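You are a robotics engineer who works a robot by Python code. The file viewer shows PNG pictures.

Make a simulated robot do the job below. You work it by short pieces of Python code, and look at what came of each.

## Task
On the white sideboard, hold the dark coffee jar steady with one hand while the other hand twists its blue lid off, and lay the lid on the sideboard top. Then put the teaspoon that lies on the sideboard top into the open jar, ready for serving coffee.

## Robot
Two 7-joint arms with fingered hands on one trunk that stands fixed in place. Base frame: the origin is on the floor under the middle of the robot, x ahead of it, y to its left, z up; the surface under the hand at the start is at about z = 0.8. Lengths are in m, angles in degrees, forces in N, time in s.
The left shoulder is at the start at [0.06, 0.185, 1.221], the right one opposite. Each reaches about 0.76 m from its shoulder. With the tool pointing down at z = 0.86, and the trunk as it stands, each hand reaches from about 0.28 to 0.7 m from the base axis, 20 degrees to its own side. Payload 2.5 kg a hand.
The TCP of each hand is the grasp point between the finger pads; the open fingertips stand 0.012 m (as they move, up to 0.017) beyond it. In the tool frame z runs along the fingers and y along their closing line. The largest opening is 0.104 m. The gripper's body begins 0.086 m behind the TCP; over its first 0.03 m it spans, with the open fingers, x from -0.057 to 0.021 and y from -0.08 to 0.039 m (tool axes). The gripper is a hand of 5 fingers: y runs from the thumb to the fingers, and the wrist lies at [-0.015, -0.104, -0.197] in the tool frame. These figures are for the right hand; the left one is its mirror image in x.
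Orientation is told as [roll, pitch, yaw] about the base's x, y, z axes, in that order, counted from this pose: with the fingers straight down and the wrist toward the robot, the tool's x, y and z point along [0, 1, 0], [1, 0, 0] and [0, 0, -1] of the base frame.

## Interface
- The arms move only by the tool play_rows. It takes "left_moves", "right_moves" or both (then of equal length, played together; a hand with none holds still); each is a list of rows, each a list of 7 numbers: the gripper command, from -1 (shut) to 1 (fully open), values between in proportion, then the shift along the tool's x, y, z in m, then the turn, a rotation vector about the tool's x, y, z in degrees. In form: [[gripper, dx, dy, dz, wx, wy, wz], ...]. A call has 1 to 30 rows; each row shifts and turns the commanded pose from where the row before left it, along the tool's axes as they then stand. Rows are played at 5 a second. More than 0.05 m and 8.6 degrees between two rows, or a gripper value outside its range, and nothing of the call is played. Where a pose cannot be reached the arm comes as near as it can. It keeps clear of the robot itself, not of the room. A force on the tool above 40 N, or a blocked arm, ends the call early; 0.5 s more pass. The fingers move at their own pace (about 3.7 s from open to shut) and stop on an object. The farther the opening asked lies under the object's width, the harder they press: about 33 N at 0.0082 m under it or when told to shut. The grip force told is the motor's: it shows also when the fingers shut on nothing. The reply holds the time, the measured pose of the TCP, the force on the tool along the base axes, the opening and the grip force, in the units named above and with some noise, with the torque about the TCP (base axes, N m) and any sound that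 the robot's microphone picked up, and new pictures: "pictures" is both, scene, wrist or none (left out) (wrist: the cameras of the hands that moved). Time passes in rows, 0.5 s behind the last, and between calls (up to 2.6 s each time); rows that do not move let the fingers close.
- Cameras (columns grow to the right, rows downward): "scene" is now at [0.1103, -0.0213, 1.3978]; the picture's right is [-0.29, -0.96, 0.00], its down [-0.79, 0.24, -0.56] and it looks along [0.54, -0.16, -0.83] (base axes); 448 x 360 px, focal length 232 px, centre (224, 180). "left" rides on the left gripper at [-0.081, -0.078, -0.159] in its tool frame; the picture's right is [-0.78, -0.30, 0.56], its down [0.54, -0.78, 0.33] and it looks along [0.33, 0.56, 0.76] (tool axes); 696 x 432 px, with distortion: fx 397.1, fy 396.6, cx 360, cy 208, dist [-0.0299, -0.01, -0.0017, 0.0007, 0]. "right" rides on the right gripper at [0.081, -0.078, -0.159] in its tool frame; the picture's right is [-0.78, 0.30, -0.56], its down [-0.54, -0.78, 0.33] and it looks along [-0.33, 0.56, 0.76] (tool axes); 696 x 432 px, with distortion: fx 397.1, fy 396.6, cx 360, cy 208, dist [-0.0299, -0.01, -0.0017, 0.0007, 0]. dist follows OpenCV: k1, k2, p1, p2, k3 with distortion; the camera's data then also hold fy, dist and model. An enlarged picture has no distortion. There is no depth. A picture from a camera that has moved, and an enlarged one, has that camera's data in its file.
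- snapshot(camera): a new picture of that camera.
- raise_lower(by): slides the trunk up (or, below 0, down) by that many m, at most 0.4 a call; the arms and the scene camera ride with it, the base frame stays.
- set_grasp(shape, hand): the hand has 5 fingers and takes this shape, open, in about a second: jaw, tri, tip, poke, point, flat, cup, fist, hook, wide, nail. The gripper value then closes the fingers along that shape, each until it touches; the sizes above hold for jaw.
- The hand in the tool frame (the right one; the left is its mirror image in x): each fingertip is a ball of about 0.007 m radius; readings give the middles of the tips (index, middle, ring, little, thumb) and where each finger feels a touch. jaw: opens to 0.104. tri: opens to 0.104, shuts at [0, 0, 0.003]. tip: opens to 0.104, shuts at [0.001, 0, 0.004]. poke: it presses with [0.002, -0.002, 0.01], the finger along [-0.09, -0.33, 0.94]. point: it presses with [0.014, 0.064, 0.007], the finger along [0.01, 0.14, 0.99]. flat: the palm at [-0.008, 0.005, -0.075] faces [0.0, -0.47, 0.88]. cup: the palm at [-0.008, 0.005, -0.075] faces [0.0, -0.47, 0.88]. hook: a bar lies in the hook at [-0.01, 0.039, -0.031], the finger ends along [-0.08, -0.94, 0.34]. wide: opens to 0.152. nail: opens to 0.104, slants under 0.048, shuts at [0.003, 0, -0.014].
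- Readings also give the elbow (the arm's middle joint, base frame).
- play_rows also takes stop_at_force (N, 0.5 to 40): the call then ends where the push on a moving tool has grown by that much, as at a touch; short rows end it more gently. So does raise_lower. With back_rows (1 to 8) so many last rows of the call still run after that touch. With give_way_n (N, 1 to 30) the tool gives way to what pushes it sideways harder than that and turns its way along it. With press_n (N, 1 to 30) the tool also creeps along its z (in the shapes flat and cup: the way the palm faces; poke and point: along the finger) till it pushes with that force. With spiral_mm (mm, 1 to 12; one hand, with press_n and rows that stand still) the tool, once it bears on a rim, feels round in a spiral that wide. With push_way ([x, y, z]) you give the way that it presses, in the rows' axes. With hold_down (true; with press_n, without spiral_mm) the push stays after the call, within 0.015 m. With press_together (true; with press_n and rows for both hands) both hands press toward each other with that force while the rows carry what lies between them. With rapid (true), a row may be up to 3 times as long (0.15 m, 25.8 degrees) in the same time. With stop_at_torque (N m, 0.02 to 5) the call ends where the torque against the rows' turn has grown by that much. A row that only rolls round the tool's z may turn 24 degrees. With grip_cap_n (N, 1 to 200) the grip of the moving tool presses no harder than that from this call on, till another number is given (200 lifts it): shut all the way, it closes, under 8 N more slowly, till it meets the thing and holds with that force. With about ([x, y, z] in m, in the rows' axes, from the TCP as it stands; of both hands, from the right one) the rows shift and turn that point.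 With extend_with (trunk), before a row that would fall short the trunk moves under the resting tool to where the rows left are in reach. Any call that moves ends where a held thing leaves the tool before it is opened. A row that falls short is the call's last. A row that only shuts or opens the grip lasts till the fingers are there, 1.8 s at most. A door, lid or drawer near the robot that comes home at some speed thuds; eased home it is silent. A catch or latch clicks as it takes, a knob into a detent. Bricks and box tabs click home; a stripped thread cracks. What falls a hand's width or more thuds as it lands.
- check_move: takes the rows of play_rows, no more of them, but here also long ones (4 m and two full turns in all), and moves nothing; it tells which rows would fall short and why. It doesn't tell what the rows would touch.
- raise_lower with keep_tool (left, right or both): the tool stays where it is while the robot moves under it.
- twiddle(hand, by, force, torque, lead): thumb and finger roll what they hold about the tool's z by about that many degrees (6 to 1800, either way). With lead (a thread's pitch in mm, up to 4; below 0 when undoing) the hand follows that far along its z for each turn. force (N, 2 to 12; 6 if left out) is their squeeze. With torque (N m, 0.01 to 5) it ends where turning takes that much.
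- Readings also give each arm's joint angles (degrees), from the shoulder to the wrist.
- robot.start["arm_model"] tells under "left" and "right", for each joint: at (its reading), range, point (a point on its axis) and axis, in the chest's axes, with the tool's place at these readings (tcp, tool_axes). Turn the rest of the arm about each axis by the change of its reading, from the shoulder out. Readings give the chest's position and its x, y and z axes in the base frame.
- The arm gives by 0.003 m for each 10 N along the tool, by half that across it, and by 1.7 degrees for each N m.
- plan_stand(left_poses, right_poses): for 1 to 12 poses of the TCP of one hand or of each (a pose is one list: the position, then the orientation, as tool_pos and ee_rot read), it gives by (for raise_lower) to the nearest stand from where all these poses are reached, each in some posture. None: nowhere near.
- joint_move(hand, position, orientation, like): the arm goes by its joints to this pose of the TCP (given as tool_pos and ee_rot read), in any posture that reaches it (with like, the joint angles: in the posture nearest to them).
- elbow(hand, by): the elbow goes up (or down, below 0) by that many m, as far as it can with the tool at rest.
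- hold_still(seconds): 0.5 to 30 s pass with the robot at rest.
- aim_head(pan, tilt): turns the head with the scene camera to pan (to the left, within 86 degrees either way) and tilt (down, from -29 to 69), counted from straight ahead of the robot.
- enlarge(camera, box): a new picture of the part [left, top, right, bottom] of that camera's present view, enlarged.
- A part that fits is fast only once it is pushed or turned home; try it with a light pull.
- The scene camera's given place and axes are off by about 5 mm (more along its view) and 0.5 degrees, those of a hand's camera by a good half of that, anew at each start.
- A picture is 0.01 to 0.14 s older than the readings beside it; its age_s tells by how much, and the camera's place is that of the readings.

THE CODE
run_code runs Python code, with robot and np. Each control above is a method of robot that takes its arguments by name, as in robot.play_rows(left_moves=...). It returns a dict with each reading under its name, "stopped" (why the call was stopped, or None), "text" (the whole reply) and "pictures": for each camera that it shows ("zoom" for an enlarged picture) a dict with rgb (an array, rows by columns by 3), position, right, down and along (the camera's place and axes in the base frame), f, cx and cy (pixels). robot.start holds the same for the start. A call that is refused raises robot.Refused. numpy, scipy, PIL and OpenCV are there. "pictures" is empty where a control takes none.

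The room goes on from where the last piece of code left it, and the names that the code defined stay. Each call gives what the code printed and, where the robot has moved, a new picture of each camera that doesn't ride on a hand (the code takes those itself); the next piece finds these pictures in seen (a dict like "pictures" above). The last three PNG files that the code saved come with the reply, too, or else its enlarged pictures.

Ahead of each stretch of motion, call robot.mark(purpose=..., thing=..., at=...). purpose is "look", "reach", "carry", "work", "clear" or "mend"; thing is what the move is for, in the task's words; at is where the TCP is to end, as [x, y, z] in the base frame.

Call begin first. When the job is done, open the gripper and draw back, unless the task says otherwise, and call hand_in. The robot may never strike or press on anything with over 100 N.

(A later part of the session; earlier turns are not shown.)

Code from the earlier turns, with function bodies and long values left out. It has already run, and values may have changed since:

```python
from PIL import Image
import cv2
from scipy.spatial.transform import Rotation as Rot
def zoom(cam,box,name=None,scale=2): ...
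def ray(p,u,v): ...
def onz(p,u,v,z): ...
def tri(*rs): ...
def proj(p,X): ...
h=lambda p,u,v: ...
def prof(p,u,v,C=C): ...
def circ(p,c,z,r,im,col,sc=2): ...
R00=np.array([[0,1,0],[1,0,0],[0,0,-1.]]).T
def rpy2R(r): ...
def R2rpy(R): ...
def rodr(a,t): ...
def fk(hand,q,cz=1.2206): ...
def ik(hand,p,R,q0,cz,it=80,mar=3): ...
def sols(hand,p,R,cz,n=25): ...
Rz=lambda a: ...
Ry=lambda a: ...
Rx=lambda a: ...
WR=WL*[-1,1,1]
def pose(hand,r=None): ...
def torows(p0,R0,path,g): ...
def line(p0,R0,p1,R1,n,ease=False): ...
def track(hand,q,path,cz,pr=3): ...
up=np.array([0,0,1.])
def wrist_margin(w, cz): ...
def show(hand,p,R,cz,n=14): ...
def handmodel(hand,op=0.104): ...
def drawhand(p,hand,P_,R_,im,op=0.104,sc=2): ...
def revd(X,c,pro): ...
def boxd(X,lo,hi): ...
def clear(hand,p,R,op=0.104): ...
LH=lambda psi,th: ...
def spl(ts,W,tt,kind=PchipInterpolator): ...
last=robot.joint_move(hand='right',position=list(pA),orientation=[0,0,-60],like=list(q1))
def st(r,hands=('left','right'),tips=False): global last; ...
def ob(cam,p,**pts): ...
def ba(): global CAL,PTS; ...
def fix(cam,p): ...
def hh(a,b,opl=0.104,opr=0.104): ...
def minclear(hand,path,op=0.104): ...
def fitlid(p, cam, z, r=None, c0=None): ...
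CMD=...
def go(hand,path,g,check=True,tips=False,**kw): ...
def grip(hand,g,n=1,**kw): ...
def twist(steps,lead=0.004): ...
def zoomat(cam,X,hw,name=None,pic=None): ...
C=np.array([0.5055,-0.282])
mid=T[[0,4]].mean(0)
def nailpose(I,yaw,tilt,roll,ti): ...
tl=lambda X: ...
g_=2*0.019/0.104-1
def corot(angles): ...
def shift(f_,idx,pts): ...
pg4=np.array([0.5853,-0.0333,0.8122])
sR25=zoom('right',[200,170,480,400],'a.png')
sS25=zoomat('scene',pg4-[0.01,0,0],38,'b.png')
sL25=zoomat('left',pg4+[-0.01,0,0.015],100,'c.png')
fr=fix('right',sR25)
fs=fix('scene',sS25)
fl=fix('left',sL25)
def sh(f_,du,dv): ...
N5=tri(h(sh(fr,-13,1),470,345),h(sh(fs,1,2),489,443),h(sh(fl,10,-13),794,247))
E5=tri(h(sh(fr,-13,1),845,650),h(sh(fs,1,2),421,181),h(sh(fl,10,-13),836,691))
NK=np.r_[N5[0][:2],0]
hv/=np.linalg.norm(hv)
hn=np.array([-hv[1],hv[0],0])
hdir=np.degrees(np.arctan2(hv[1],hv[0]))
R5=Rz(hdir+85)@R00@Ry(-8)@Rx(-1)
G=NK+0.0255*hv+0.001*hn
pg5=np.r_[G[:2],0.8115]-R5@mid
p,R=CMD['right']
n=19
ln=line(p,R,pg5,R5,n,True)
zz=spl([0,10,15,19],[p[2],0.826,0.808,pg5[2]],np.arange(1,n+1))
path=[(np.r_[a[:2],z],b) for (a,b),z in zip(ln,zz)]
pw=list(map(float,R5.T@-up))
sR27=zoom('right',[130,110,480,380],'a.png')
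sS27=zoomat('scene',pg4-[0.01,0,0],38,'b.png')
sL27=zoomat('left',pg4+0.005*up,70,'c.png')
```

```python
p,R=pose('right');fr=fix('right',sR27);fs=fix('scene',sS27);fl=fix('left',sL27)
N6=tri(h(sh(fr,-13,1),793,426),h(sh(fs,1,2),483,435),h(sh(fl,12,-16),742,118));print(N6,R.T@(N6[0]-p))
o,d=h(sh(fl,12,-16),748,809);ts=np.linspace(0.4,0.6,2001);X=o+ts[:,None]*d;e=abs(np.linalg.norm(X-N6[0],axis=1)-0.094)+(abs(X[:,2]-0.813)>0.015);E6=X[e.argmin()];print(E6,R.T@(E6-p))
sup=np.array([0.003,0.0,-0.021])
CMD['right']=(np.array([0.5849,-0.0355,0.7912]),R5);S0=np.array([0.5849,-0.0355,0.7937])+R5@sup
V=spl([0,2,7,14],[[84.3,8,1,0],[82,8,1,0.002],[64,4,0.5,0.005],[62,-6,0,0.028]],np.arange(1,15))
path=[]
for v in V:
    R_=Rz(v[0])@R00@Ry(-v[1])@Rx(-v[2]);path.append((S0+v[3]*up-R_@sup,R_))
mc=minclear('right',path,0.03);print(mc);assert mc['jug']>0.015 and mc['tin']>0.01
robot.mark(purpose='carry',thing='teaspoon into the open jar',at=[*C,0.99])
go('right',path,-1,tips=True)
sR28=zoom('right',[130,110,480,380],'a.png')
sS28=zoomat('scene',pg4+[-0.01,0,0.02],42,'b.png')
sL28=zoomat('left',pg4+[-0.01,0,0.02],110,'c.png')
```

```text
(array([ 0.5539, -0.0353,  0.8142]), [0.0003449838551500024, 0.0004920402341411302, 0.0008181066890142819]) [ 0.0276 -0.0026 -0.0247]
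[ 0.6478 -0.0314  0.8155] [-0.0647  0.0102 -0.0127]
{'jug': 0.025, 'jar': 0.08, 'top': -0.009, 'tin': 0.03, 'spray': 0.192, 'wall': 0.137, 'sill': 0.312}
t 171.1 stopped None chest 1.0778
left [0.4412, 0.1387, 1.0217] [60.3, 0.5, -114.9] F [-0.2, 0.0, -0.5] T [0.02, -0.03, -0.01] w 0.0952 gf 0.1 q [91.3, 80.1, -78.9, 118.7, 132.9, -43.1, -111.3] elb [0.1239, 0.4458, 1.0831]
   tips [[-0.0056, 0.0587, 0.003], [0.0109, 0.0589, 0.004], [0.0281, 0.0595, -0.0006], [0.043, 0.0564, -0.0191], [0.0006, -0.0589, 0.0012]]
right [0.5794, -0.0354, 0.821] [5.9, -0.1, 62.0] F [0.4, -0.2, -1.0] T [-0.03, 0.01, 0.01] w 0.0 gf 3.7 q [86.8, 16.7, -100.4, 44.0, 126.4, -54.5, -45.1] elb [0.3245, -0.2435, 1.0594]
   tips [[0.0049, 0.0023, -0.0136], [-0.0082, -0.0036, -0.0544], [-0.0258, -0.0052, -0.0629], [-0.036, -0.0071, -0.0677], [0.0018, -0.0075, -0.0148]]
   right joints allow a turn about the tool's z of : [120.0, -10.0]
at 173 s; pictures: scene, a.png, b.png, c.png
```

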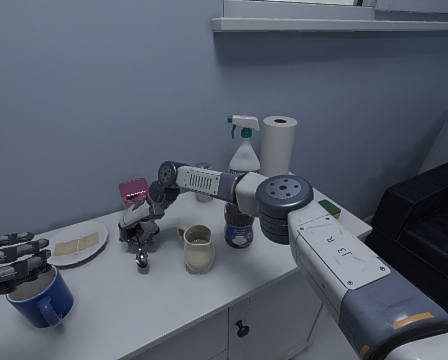

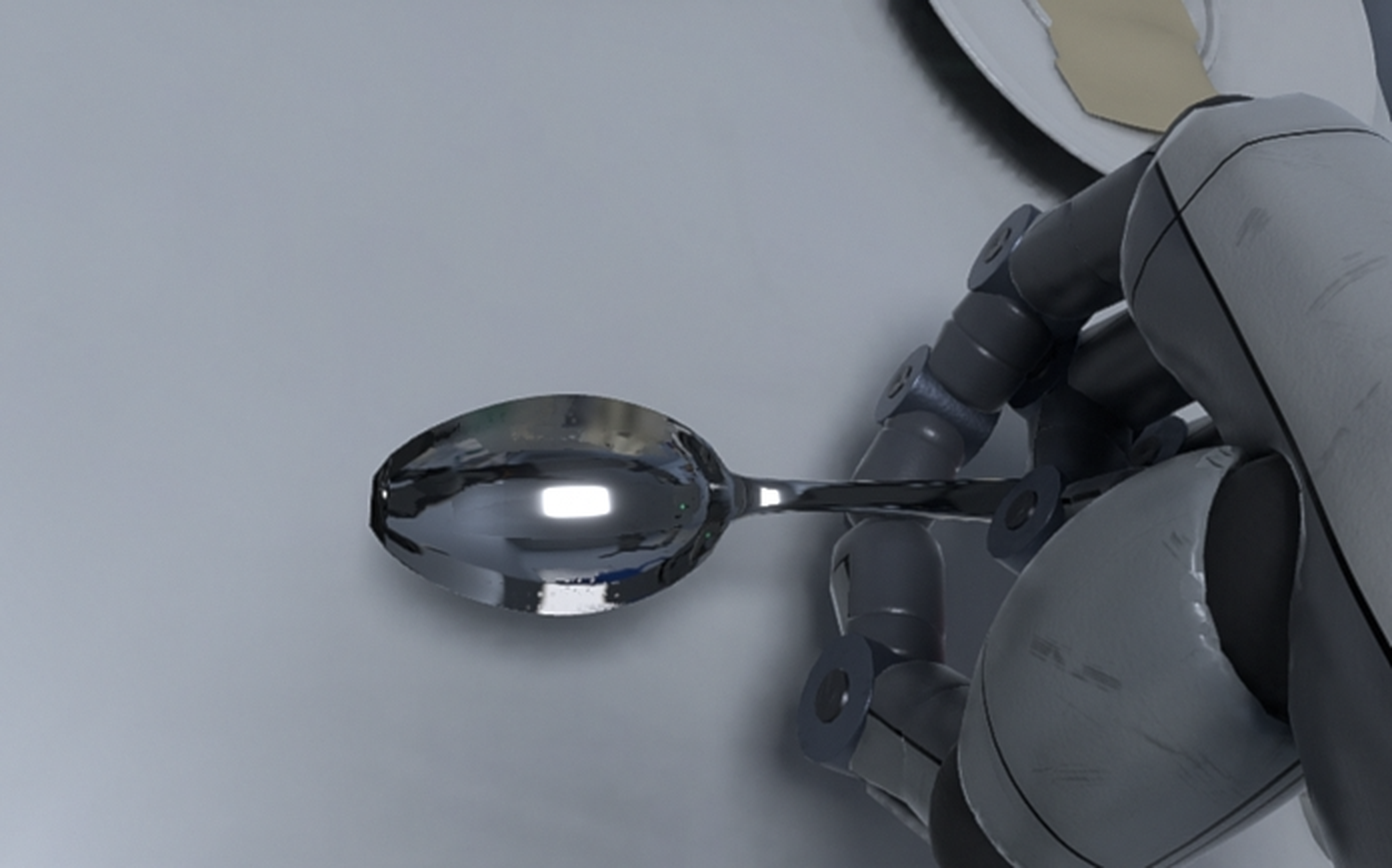

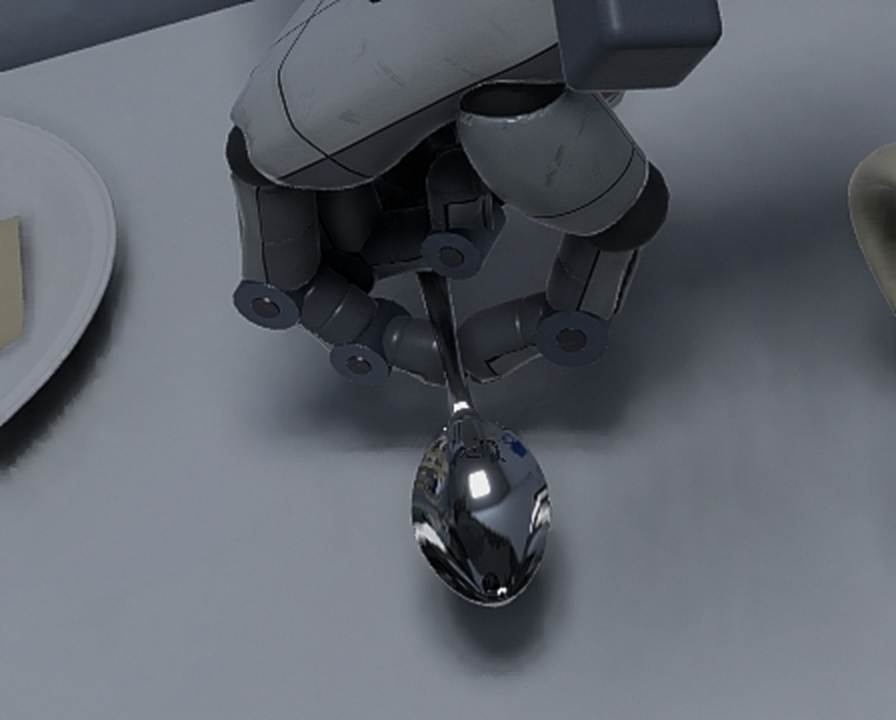

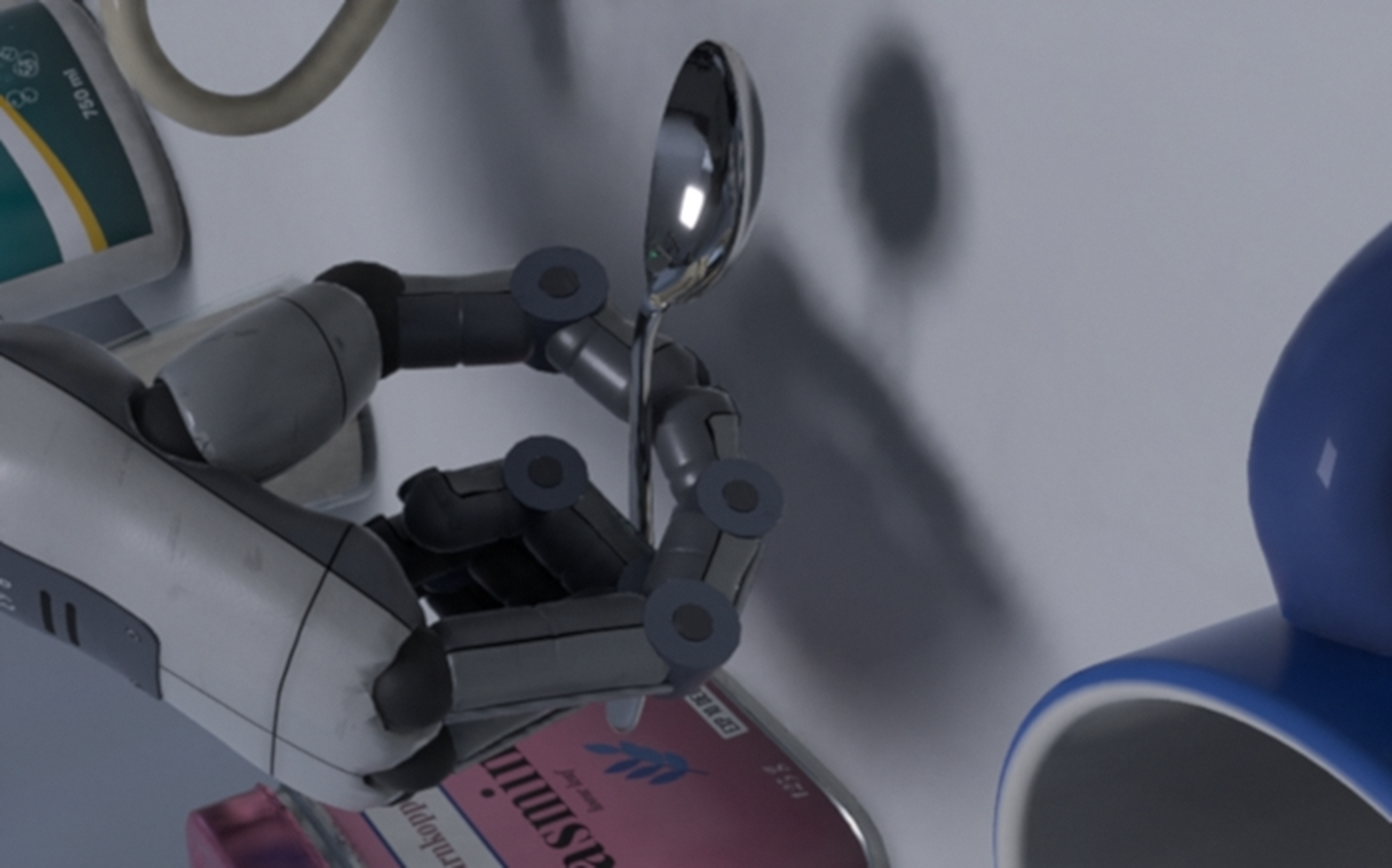

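```python
p,R=pose('right');fr=sh(fix('right',sR28),-13,1);fs=sh(fix('scene',sS28),1,2);fl=sh(fix('left',sL28),9,-12)
N7=tri(h(fr,762,497),h(fs,462,410),h(fl,652,305));T7=tri(h(fr,370,503),h(fs,498,605),h(fl,710,42));print(N7,T7)
o,d=h(fl,622,733);X=o+ts[:,None]*d;e=abs(np.linalg.norm(X-N7[0],axis=1)-0.094)+(abs(X[:,2]-0.843)>0.02);E7=X[e.argmin()];print(E7)
Nt,Tt,Et=[R.T@(x-p) for x in(N7[0],T7[0],E7)];print(Nt,Tt,Et)
R6=CMD['right'][1];dv=R6@(Tt-Et);az0=np.degrees(np.arctan2(dv[1],dv[0]))%360;inc0=np.degrees(np.arcsin(-(R6@(Tt-sup))[2]/np.linalg.norm(Tt-sup)));print(az0,inc0,np.linalg.norm(Tt-sup))
def spose(tip,az,inc):
    Rr_=Rz(az-az0)@R6;ax=np.array([-np.sin(np.radians(az)),np.cos(np.radians(az)),0]);Rr_=Rot.from_rotvec(ax*np.radians(inc-inc0)).as_matrix()@Rr_
    return np.array(tip)-Rr_@Tt,Rr_
# spoon surface points in the tool frame
a1=(Tt-Nt)/np.linalg.norm(Tt-Nt);a2=np.cross([0,0,1.],a1);a2/=np.linalg.norm(a2);a3=np.cross(a1,a2);cb=Tt-0.0235*a1
SP=[cb+0.0235*r*np.cos(t)*a1+0.015*r*np.sin(t)*a2+0.0095*(1-r*r)*a3 for r in(0,.4,.7,.9,1) for t in np.linspace(0,6.28,20)]+[Nt+(Et-Nt)*t+0.002*a3 for t in np.linspace(0,1,20)]
SP=np.array(SP)
WALL=np.array([(r,z) for r in(0.026,0.0295) for z in np.linspace(0.933,0.9635,20)]+[(0.026+0.011*t,0.933-0.022*t) for t in np.linspace(0,1,12)]+[(0.036,z) for z in np.linspace(0.8,0.91,30)])
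def spclear(P_,R_):
    X=P_+SP@R_.T;rho=np.linalg.norm(X[:,:2]-C,axis=1);return round(float(np.hypot(rho[:,None]-WALL[:,0],X[:,2:3]-WALL[:,1]).min()),4)
JARP=[(0.8,0.038),(0.815,0.041),(0.845,0.04),(0.865,0.036),(0.89,0.041),(0.912,0.04),(0.935,0.03),(0.964,0.03)]
INS=[(inc0,0.0,0.99),(20,0.008,0.972),(30,0.012,0.958),(40,0.014,0.948),(50,0.014,0.939),(60,0.013,0.931),(70,0.011,0.924),(80,0.008,0.915),(88,0.003,0.905)]
for az in(150,135,120):
    dvv=np.array([np.cos(np.radians(az)),np.sin(np.radians(az))]);ps=[spose(np.r_[C+dvv*r,z],az,i) for i,r,z in INS]
    print(az,[(spclear(*q),clear('right',*q,0.03)['jar'],clear('right',*q,0.03)['jug']) for q in ps])
    pre_=[spose([0.51,-0.06,0.93],175,inc0),spose([0.515,-0.17,0.99],(az+175)/2,inc0)]
    print([round(float(np.linalg.norm(q[0]+q[1]@WR-[0.06,-0.185,1.078])),3) for q in pre_+ps])
    print(robot.check_move(right_moves=torows(*CMD['right'],pre_+ps,-1))['text'].split('\n')[0])
```

```text
(array([ 0.5545, -0.0339,  0.8416]), [0.0018518586556957699, 0.0004794297766463017, 0.0014684581607102036]) (array([ 0.5073, -0.0313,  0.831 ]), [0.0015265028447793757, 0.0008901766735266341, 0.0012992220875985678])
[ 0.6482 -0.0372  0.8486]
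[ 0.0246 -0.0103 -0.0182] [ 0.0662 -0.0302 -0.0032] [-0.0585  0.0308 -0.0337]
177.6190720217819 8.797888735552295 0.07231797667531031
150 [(0.0224, 0.03, 0.155), (0.0127, 0.023, 0.148), (0.0087, 0.017, 0.143), (0.0102, 0.013, 0.14), (0.0107, 0.009, 0.137), (0.0105, 0.006, 0.131), (0.0103, 0.003, 0.123), (0.0101, -0.002, 0.11), (0.0108, -0.009, 0.094)]
[0.501, 0.5, 0.504, 0.458, 0.418, 0.381, 0.347, 0.316, 0.292, 0.277, 0.275]
every row is in reach
135 [(0.0224, 0.03, 0.166), (0.0127, 0.023, 0.158), (0.0087, 0.017, 0.153), (0.0102, 0.013, 0.15), (0.0107, 0.009, 0.145), (0.0105, 0.006, 0.126), (0.0103, 0.003, 0.106), (0.0101, -0.002, 0.087), (0.0108, -0.009, 0.075)]
[0.501, 0.485, 0.473, 0.429, 0.392, 0.357, 0.325, 0.298, 0.276, 0.263, 0.263]
every row is in reach
120 [(0.0224, 0.03, 0.17), (0.0127, 0.023, 0.162), (0.0087, 0.017, 0.157), (0.0102, 0.013, 0.151), (0.0107, 0.009, 0.135), (0.0105, 0.006, 0.109), (0.0103, 0.003, 0.085), (0.0101, -0.002, 0.061), (0.0108, -0.009, 0.046)]
[0.501, 0.469, 0.441, 0.403, 0.37, 0.341, 0.316, 0.295, 0.28, 0.273, 0.276]
every row is in reach
at 175 s; pictures: scene
```

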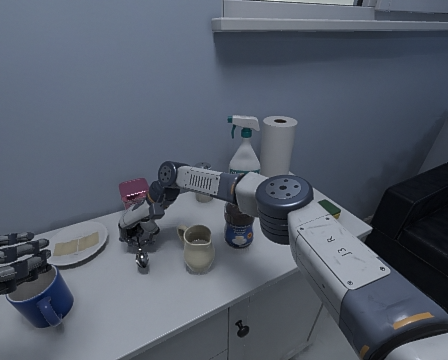

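```python
AZ=142;dvv=np.array([np.cos(np.radians(AZ)),np.sin(np.radians(AZ))])
t0=CMD['right'][0]+R6@Tt
V=spl([0,.36,.55,.8,1],[[*t0,az0,inc0],[0.513,-0.06,0.945,174,8],[0.524,-0.125,0.985,166,7],[0.522,-0.215,0.993,152,7],[*C,0.988,AZ,10]],(lambda t:0.6*t*t*(3-2*t)+0.4*t)(np.arange(1,31)/30))
path=[spose(v[:3],v[3],v[4]) for v in V]
mc=minclear('right',path,0.03);print(mc,min(spclear(*q) for q in path),max(np.linalg.norm(q[0]+q[1]@WR-[0.06,-0.185,1.078]) for q in path));assert mc['jug']>0.02 and mc['jar']>0.015 and mc['tin']>0.015
robot.mark(purpose='carry',thing='teaspoon into the open jar',at=list(path[-1][0]))
go('right',path,-1,tips=True)
sR29=zoom('right',[130,110,480,380],'a.png')
sS29=zoomat('scene',np.r_[C+[0.02,-0.02],0.975],45,'b.png')
sL29=zoomat('left',np.r_[C+[0.02,-0.02],0.96],110,'c.png')
```

```text
{'jug': 0.042, 'jar': 0.021, 'top': 0.011, 'tin': 0.03, 'spray': 0.037, 'wall': 0.122, 'sill': 0.169} 0.0209 0.5123764665174014
t 181.5 stopped None chest 1.0779
left [0.4411, 0.1387, 1.0217] [60.3, 0.5, -114.9] F [0.1, -0.4, -0.4] T [0.02, 0.0, -0.01] w 0.0952 gf 0.1 q [91.2, 80.1, -78.9, 118.7, 132.9, -42.9, -111.5] elb [0.1255, 0.4477, 1.0841]
   tips [[-0.0056, 0.0587, 0.003], [0.0109, 0.0589, 0.004], [0.0281, 0.0595, -0.0006], [0.043, 0.0564, -0.0191], [0.0006, -0.0589, 0.0012]]
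right [0.5626, -0.329, 0.9797] [4.8, -0.7, 26.3] F [-0.3, -0.2, -0.3] T [0.0, -0.04, 0.02] w 0.0 gf 4.0 q [112.5, 54.3, -108.3, 57.8, 121.0, -64.5, -26.1] elb [0.2228, -0.395, 1.1416]
   tips [[0.0049, 0.0023, -0.0136], [-0.0082, -0.0036, -0.0544], [-0.0258, -0.0052, -0.0629], [-0.036, -0.0071, -0.0677], [0.0018, -0.0075, -0.0148]]
   right joints allow a turn about the tool's z of : [120.0, -20.0]
at 183 s; pictures: scene, a.png, b.png, c.png
```

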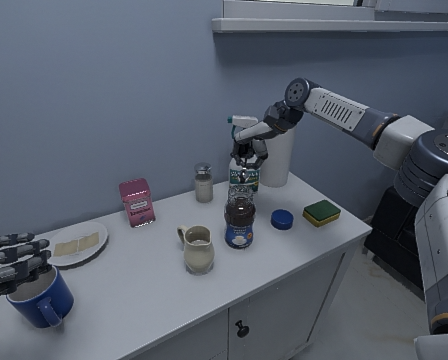

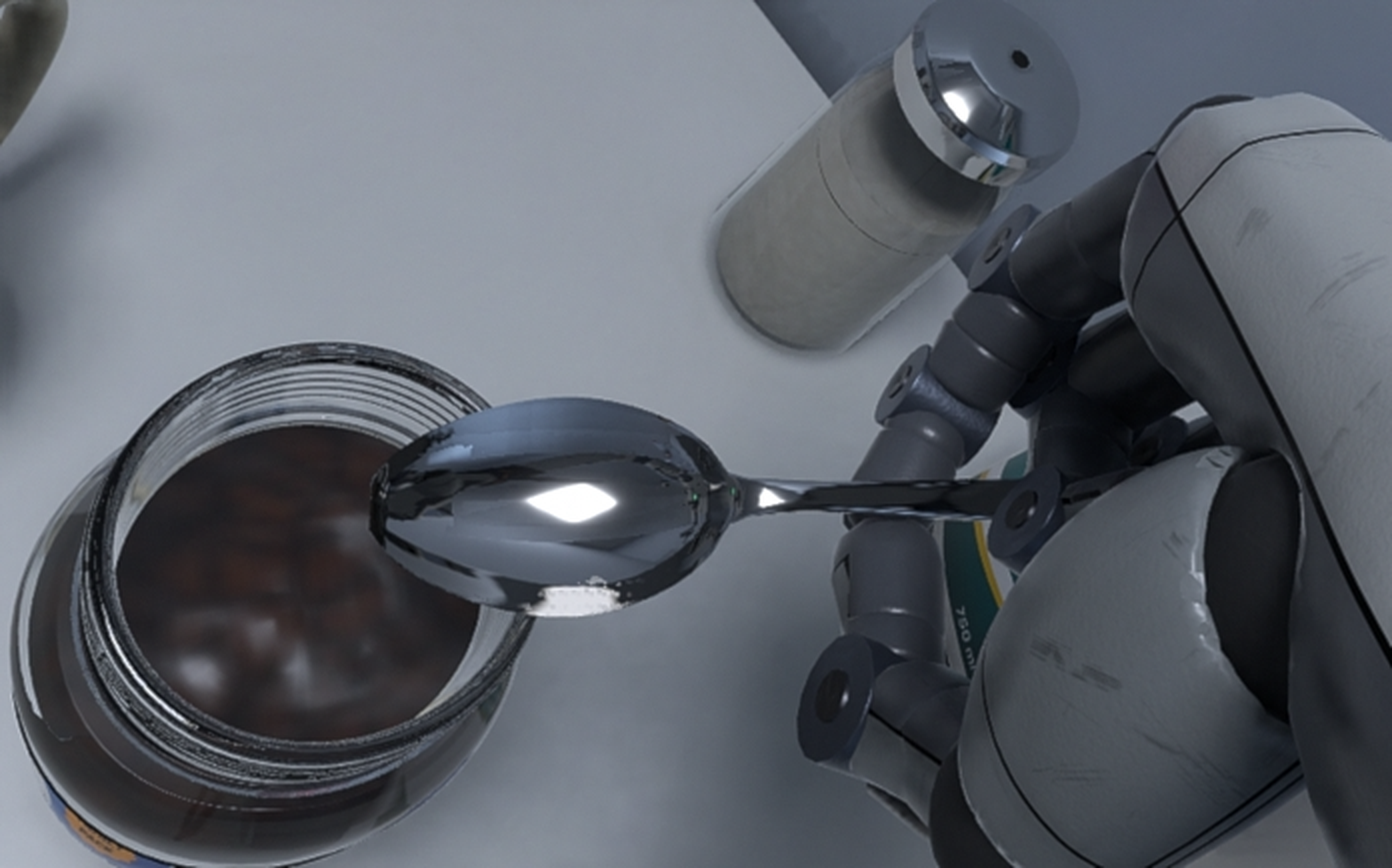

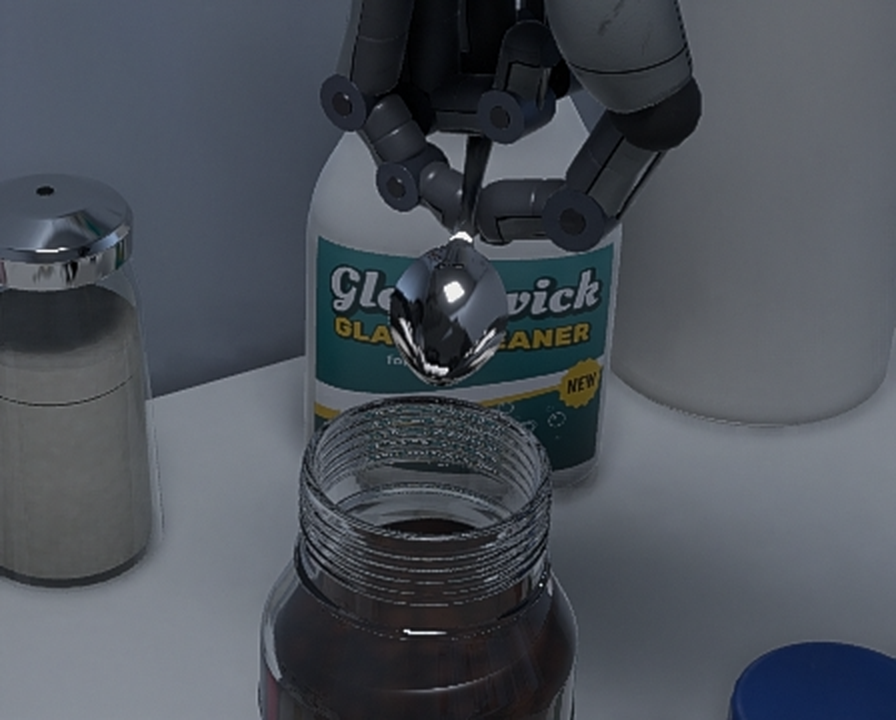

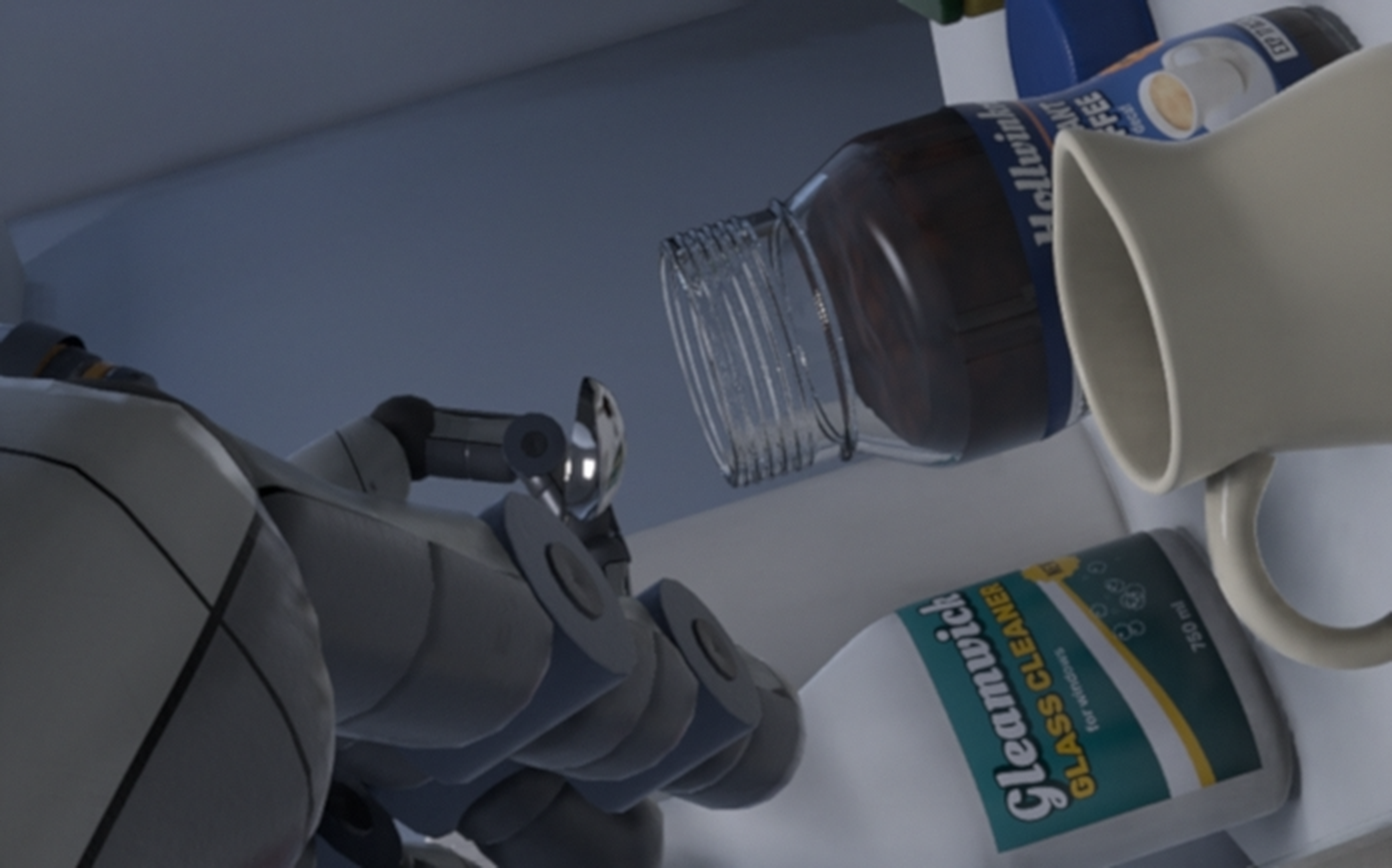

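```python
p,R=pose('right');fr=fix('right',sR29);fs=fix('scene',sS29);fl=fix('left',sL29)
tipm=tri(h(fr,370,506),h(fs,440,384));mouth=tri(h(fr,329,548),h(fs,426,467),h(fl,697,362));print(tipm,mouth,p+R@Tt)
err=(tipm[0]-mouth[0])-(np.r_[C,0.988]-np.r_[C,0.9635]);print('err',err);assert np.linalg.norm(err)<0.006
C2=C-err[:2]*0.7
INS=np.array([(10,0.0,0.988),(20,0.008,0.972),(30,0.012,0.959),(40,0.014,0.949),(50,0.014,0.941),(60,0.012,0.933),(70,0.009,0.927),(80,0.005,0.923)])
def ins(incs,dz=0):
    V=spl(INS[:,0],INS,np.array(incs,float));return [spose(np.r_[C2+dvv*v[1],v[2]+dz],AZ,v[0]) for v in V]
path=ins([11,13,16,19,22,25,28,31,34,37,40,43,46,48,50]);print(min(spclear(*q) for q in path),minclear('right',path,0.03))
robot.mark(purpose='carry',thing='teaspoon into the open jar',at=list(ins([75])[0][0]))
go('right',path,-1)
sR30=zoom('right',[130,110,480,380],'a.png')
sS30=zoomat('scene',np.r_[C+[0.01,-0.01],0.965],45,'b.png')
sL30=zoomat('left',np.r_[C+[0.01,-0.01],0.955],80,'c.png')
```

```text
(array([ 0.5044, -0.283 ,  0.9867]), [0.0006322129962377001, 0.0006322129962375863]) (array([ 0.5035, -0.2813,  0.9625]), [0.0008597315628299713, 0.002392470859975431, 0.0019391719897709364]) [ 0.5063 -0.2835  0.9881]
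err [ 0.0009 -0.0017 -0.0004]
0.0101 {'jug': 0.142, 'jar': 0.009, 'top': 0.159, 'tin': 0.229, 'spray': 0.049, 'wall': 0.169, 'sill': 0.228}
t 186.5 stopped None chest 1.0769
left [0.4411, 0.1386, 1.0217] [60.3, 0.5, -114.9] F [0.6, -1.4, -0.6] T [0.02, -0.03, -0.02] w 0.0952 gf 0.0 q [91.3, 80.0, -78.8, 118.7, 132.9, -43.1, -111.3] elb [0.1269, 0.4495, 1.0856]
right [0.5419, -0.3109, 0.9813] [-32.2, -16.6, 32.2] F [-0.6, -0.5, 0.7] T [-0.02, 0.01, -0.02] w 0.0 gf 4.2 q [122.9, 74.9, -119.0, 110.7, 55.4, -40.5, 15.7] elb [0.1363, -0.4436, 1.1135]
   right joints allow a turn about the tool's z of : [150.0, -180.0]
at 188 s; pictures: scene, a.png, b.png, c.png
```

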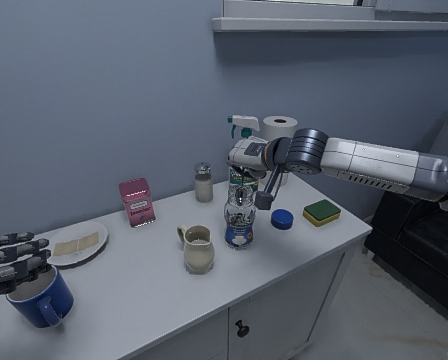

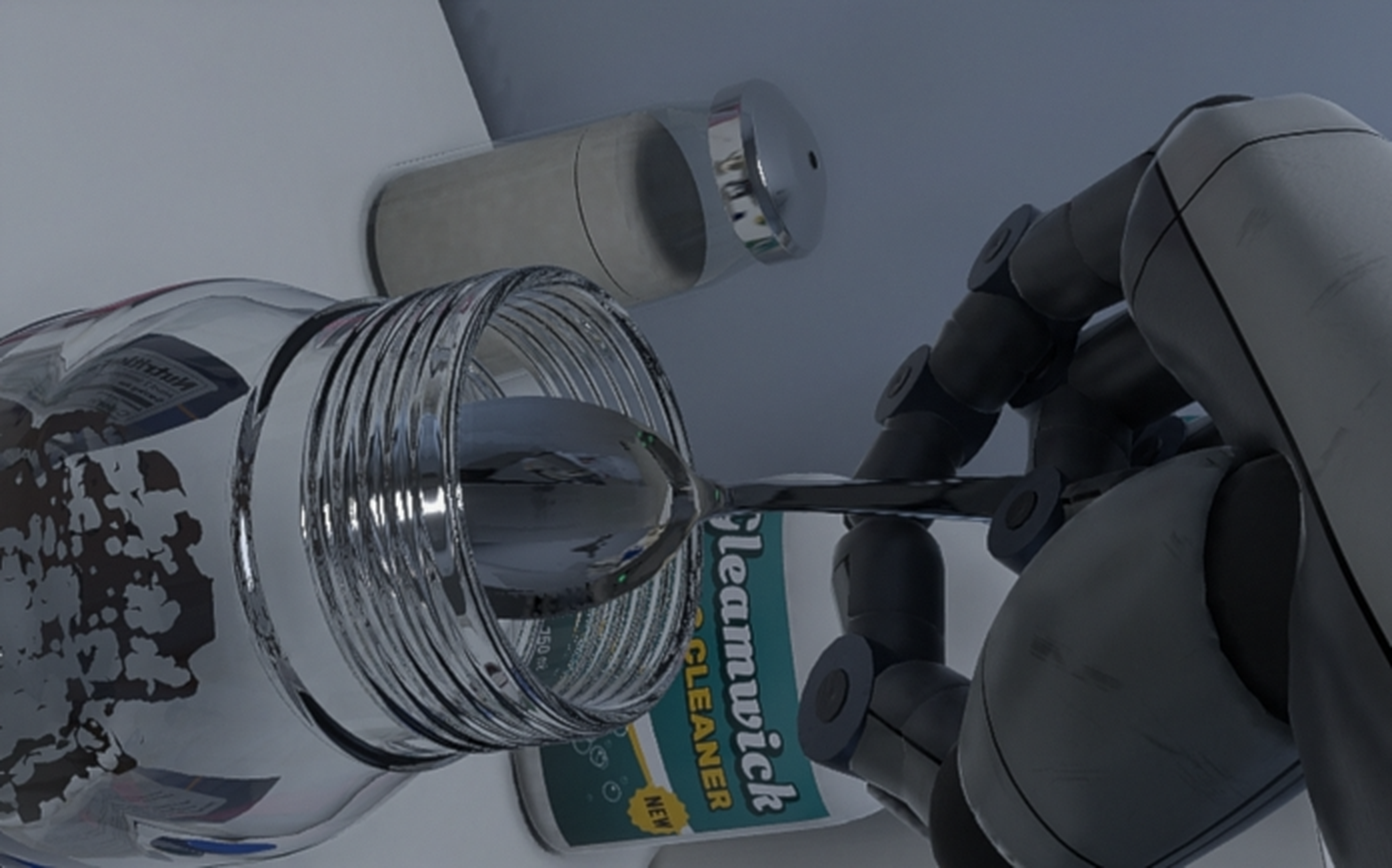

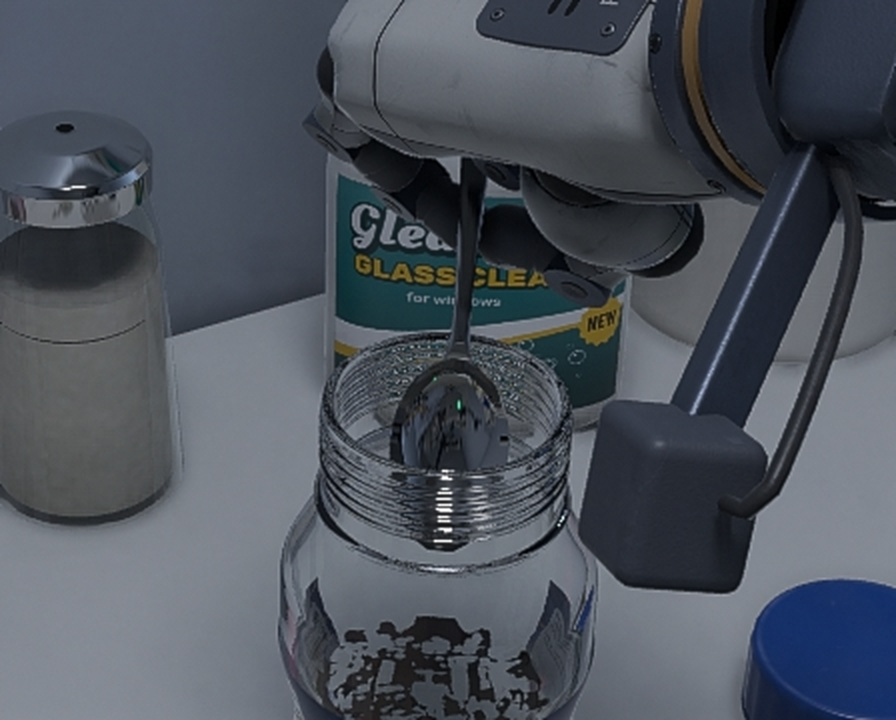

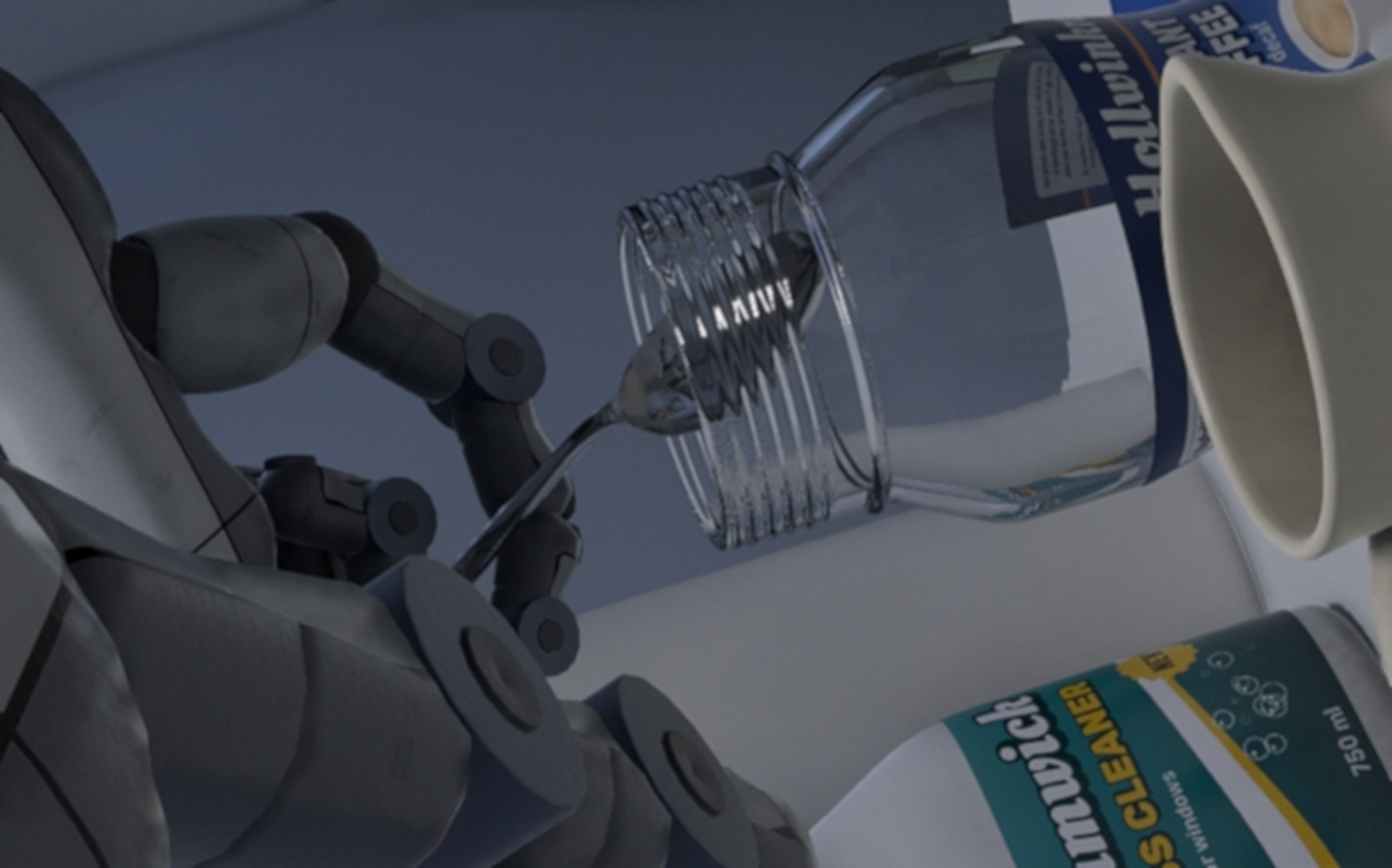

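```python
z=zoomat('scene',np.r_[C,0.87],60,'a.png')
Image.fromarray(robot.snapshot(camera='right')['pictures']['right']['rgb']).save('b.png')
hm0=handmodel
def nailmodel(op=0.0):
    S=[];d=op/2
    def seg(a,b,ra,rb,n=4):
        for s in np.linspace(0,1,n): S.append(np.r_[np.array(a)*(1-s)+np.array(b)*s,ra*(1-s)+rb*s])
    seg((0,-0.032,-0.088),(0,-0.038,-0.062),0.017,0.017,3);seg((0,-0.04,-0.048),(0.002,-0.036-d*.7,-0.019),0.011,0.0105);seg((0.002,-0.036-d*.7,-0.019),(0.003,-0.008-d,-0.015),0.0095,0.008)
    seg((0.011,0.03,-0.072),(0.005,0.04+d*.6,-0.032),0.011,0.0105);seg((0.005,0.04+d*.6,-0.032),(0.003,0.02+d,-0.014),0.01,0.009);seg((0.003,0.02+d,-0.014),(0.004,0.003+d,-0.014),0.009,0.008)
    for x0 in(0.011,-0.009,-0.028,-0.046):
        seg((x0*0.8-0.003,-0.04,-0.115),(x0,0.03,-0.072),0.018,0.012,5)
        if x0<0: seg((x0,0.03,-0.072),(x0,0.026,-0.03),.011,.01);seg((x0,0.026,-0.03),(x0,-0.002,-0.035),.01,.009)
    return np.vstack([S,hm0('right')[-12:]])
handmodel=lambda hand,op=0.104: nailmodel(op) if hand=='right' else hm0(hand,op)
im=cv2.resize(sL30['rgb'],None,fx=2,fy=2);drawhand(fix('left',sL30),'right',*pose('right'),im,0.0);Image.fromarray(im).save('c.png')
def ppose(r,z,inc):
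    _,R_=spose([0,0,0],AZ,inc);return np.r_[C2+dvv*r,z]-R_@sup,R_
p,R=CMD['right'];S1=p+R@sup;r1=(S1[:2]-C2)@dvv;print(r1,S1[2],clear('right',p,R,0)['jar'])
for inc,r,z in[(58,-0.028,0.992),(66,-0.023,0.993),(74,-0.018,0.996),(82,-0.014,0.999),(88,-0.012,1.0)]:
    q=ppose(r,z,inc);c=clear('right',*q,0);t_=q[0]+q[1]@Tt;print(inc,c['jar'],c['jug'],spclear(*q),(t_[:2]-C2)@dvv,t_[2])
```

```text
-0.032482306886727486 0.9963963393584822 0.013
58 0.007 0.137 0.0101 0.010320263941016506 0.9306736872189201
66 0.006 0.122 0.0101 0.00641236064634782 0.9269373607169589
74 0.008 0.11 0.0101 0.0019319792077624955 0.9264868683435039
82 0.01 0.098 0.0097 -0.003936355533811844 0.9273893700077274
88 0.011 0.09 0.0088 -0.009476834337894908 0.9277297232406461
at 191 s; pictures: a.png, b.png, c.png
```

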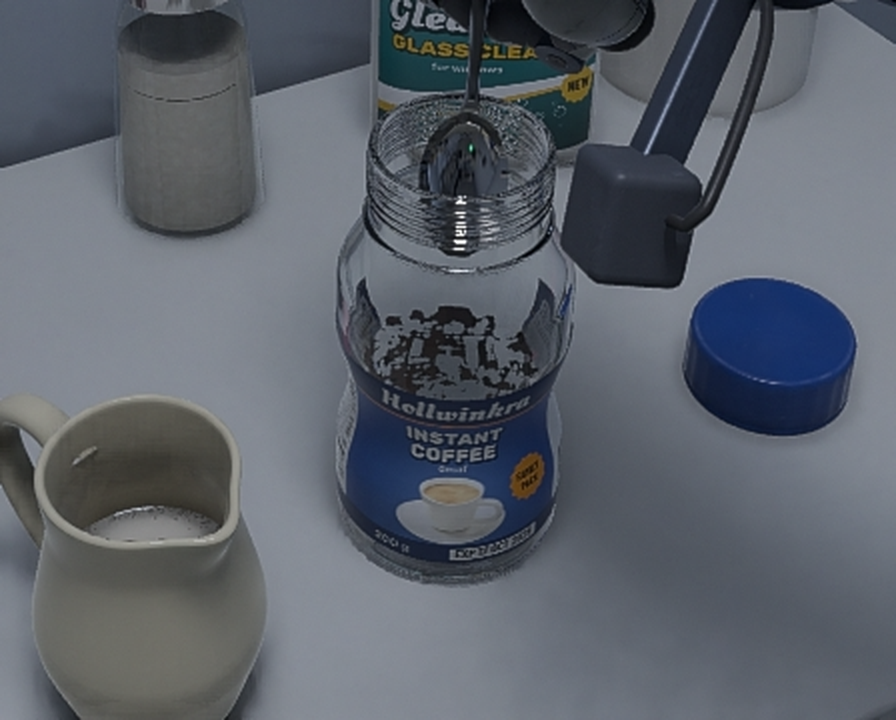

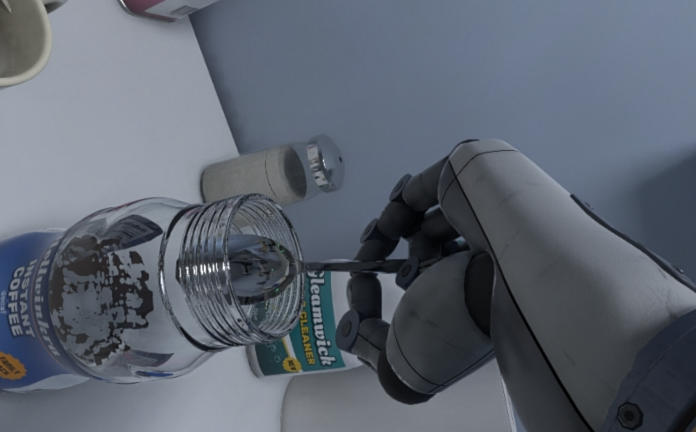

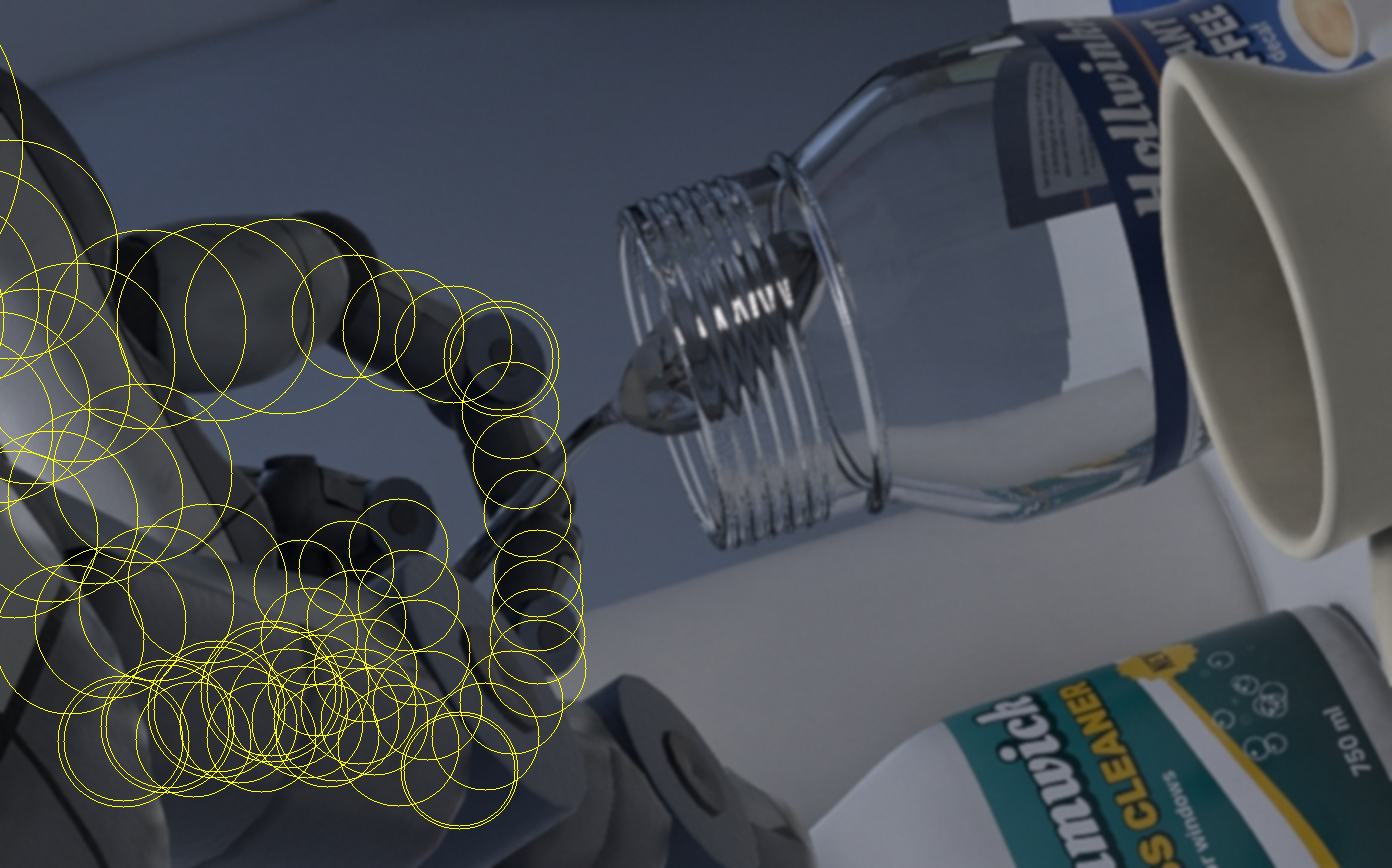

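```python
PP=np.array([(50,r1,S1[2]),(58,-0.028,0.993),(66,-0.023,0.9935),(74,-0.018,0.995),(82,-0.013,0.9965),(90,-0.009,0.998),(100,-0.006,1.002)])
def tilt(incs): return [ppose(v[1],v[2],v[0]) for v in spl(PP[:,0],PP,np.array(incs,float))]
path=tilt([51,53,55.5,58,60.5,63,65,67,69,71,73,74.5,76]);print(minclear('right',path,0))
go('right',path,-1)
sR31=zoom('right',[0,90,560,432],'a.png')
sS31=zoomat('scene',np.r_[C,0.91],60,'b.png')
sL31=zoomat('left',np.r_[C+[0.01,-0.01],0.955],100,'c.png')
```

```text
{'jug': 0.106, 'jar': 0.006, 'top': 0.145, 'tin': 0.223, 'spray': 0.101, 'wall': 0.218, 'sill': 0.261}
t 195.6 stopped stopped in row 13 (right hand): the held thing left the tool; the commanded pose is now the measured one chest 1.0769
left [0.4412, 0.1387, 1.0217] [60.3, 0.5, -114.9] F [-0.1, -0.3, -0.7] T [-0.01, -0.03, -0.01] w 0.0952 gf 0.1 q [91.3, 80.1, -78.8, 118.7, 132.9, -43.1, -111.2] elb [0.1269, 0.4495, 1.0856]
right [0.533, -0.3046, 0.9872] [-58.8, -23.5, 41.4] F [0.4, -0.3, -0.8] T [-0.02, -0.02, 0.03] w 0.0 gf 8.6 q [109.6, 79.3, -117.4, 125.6, 0.9, -47.3, 42.1] elb [0.1251, -0.4468, 1.0912]
   right joints allow a turn about the tool's z of : [240.0, -240.0]
   stopped in row 13 (right hand) : the held thing left the tool; the commanded pose is now the measured one
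at 197 s; pictures: scene, a.png, b.png, c.png
```

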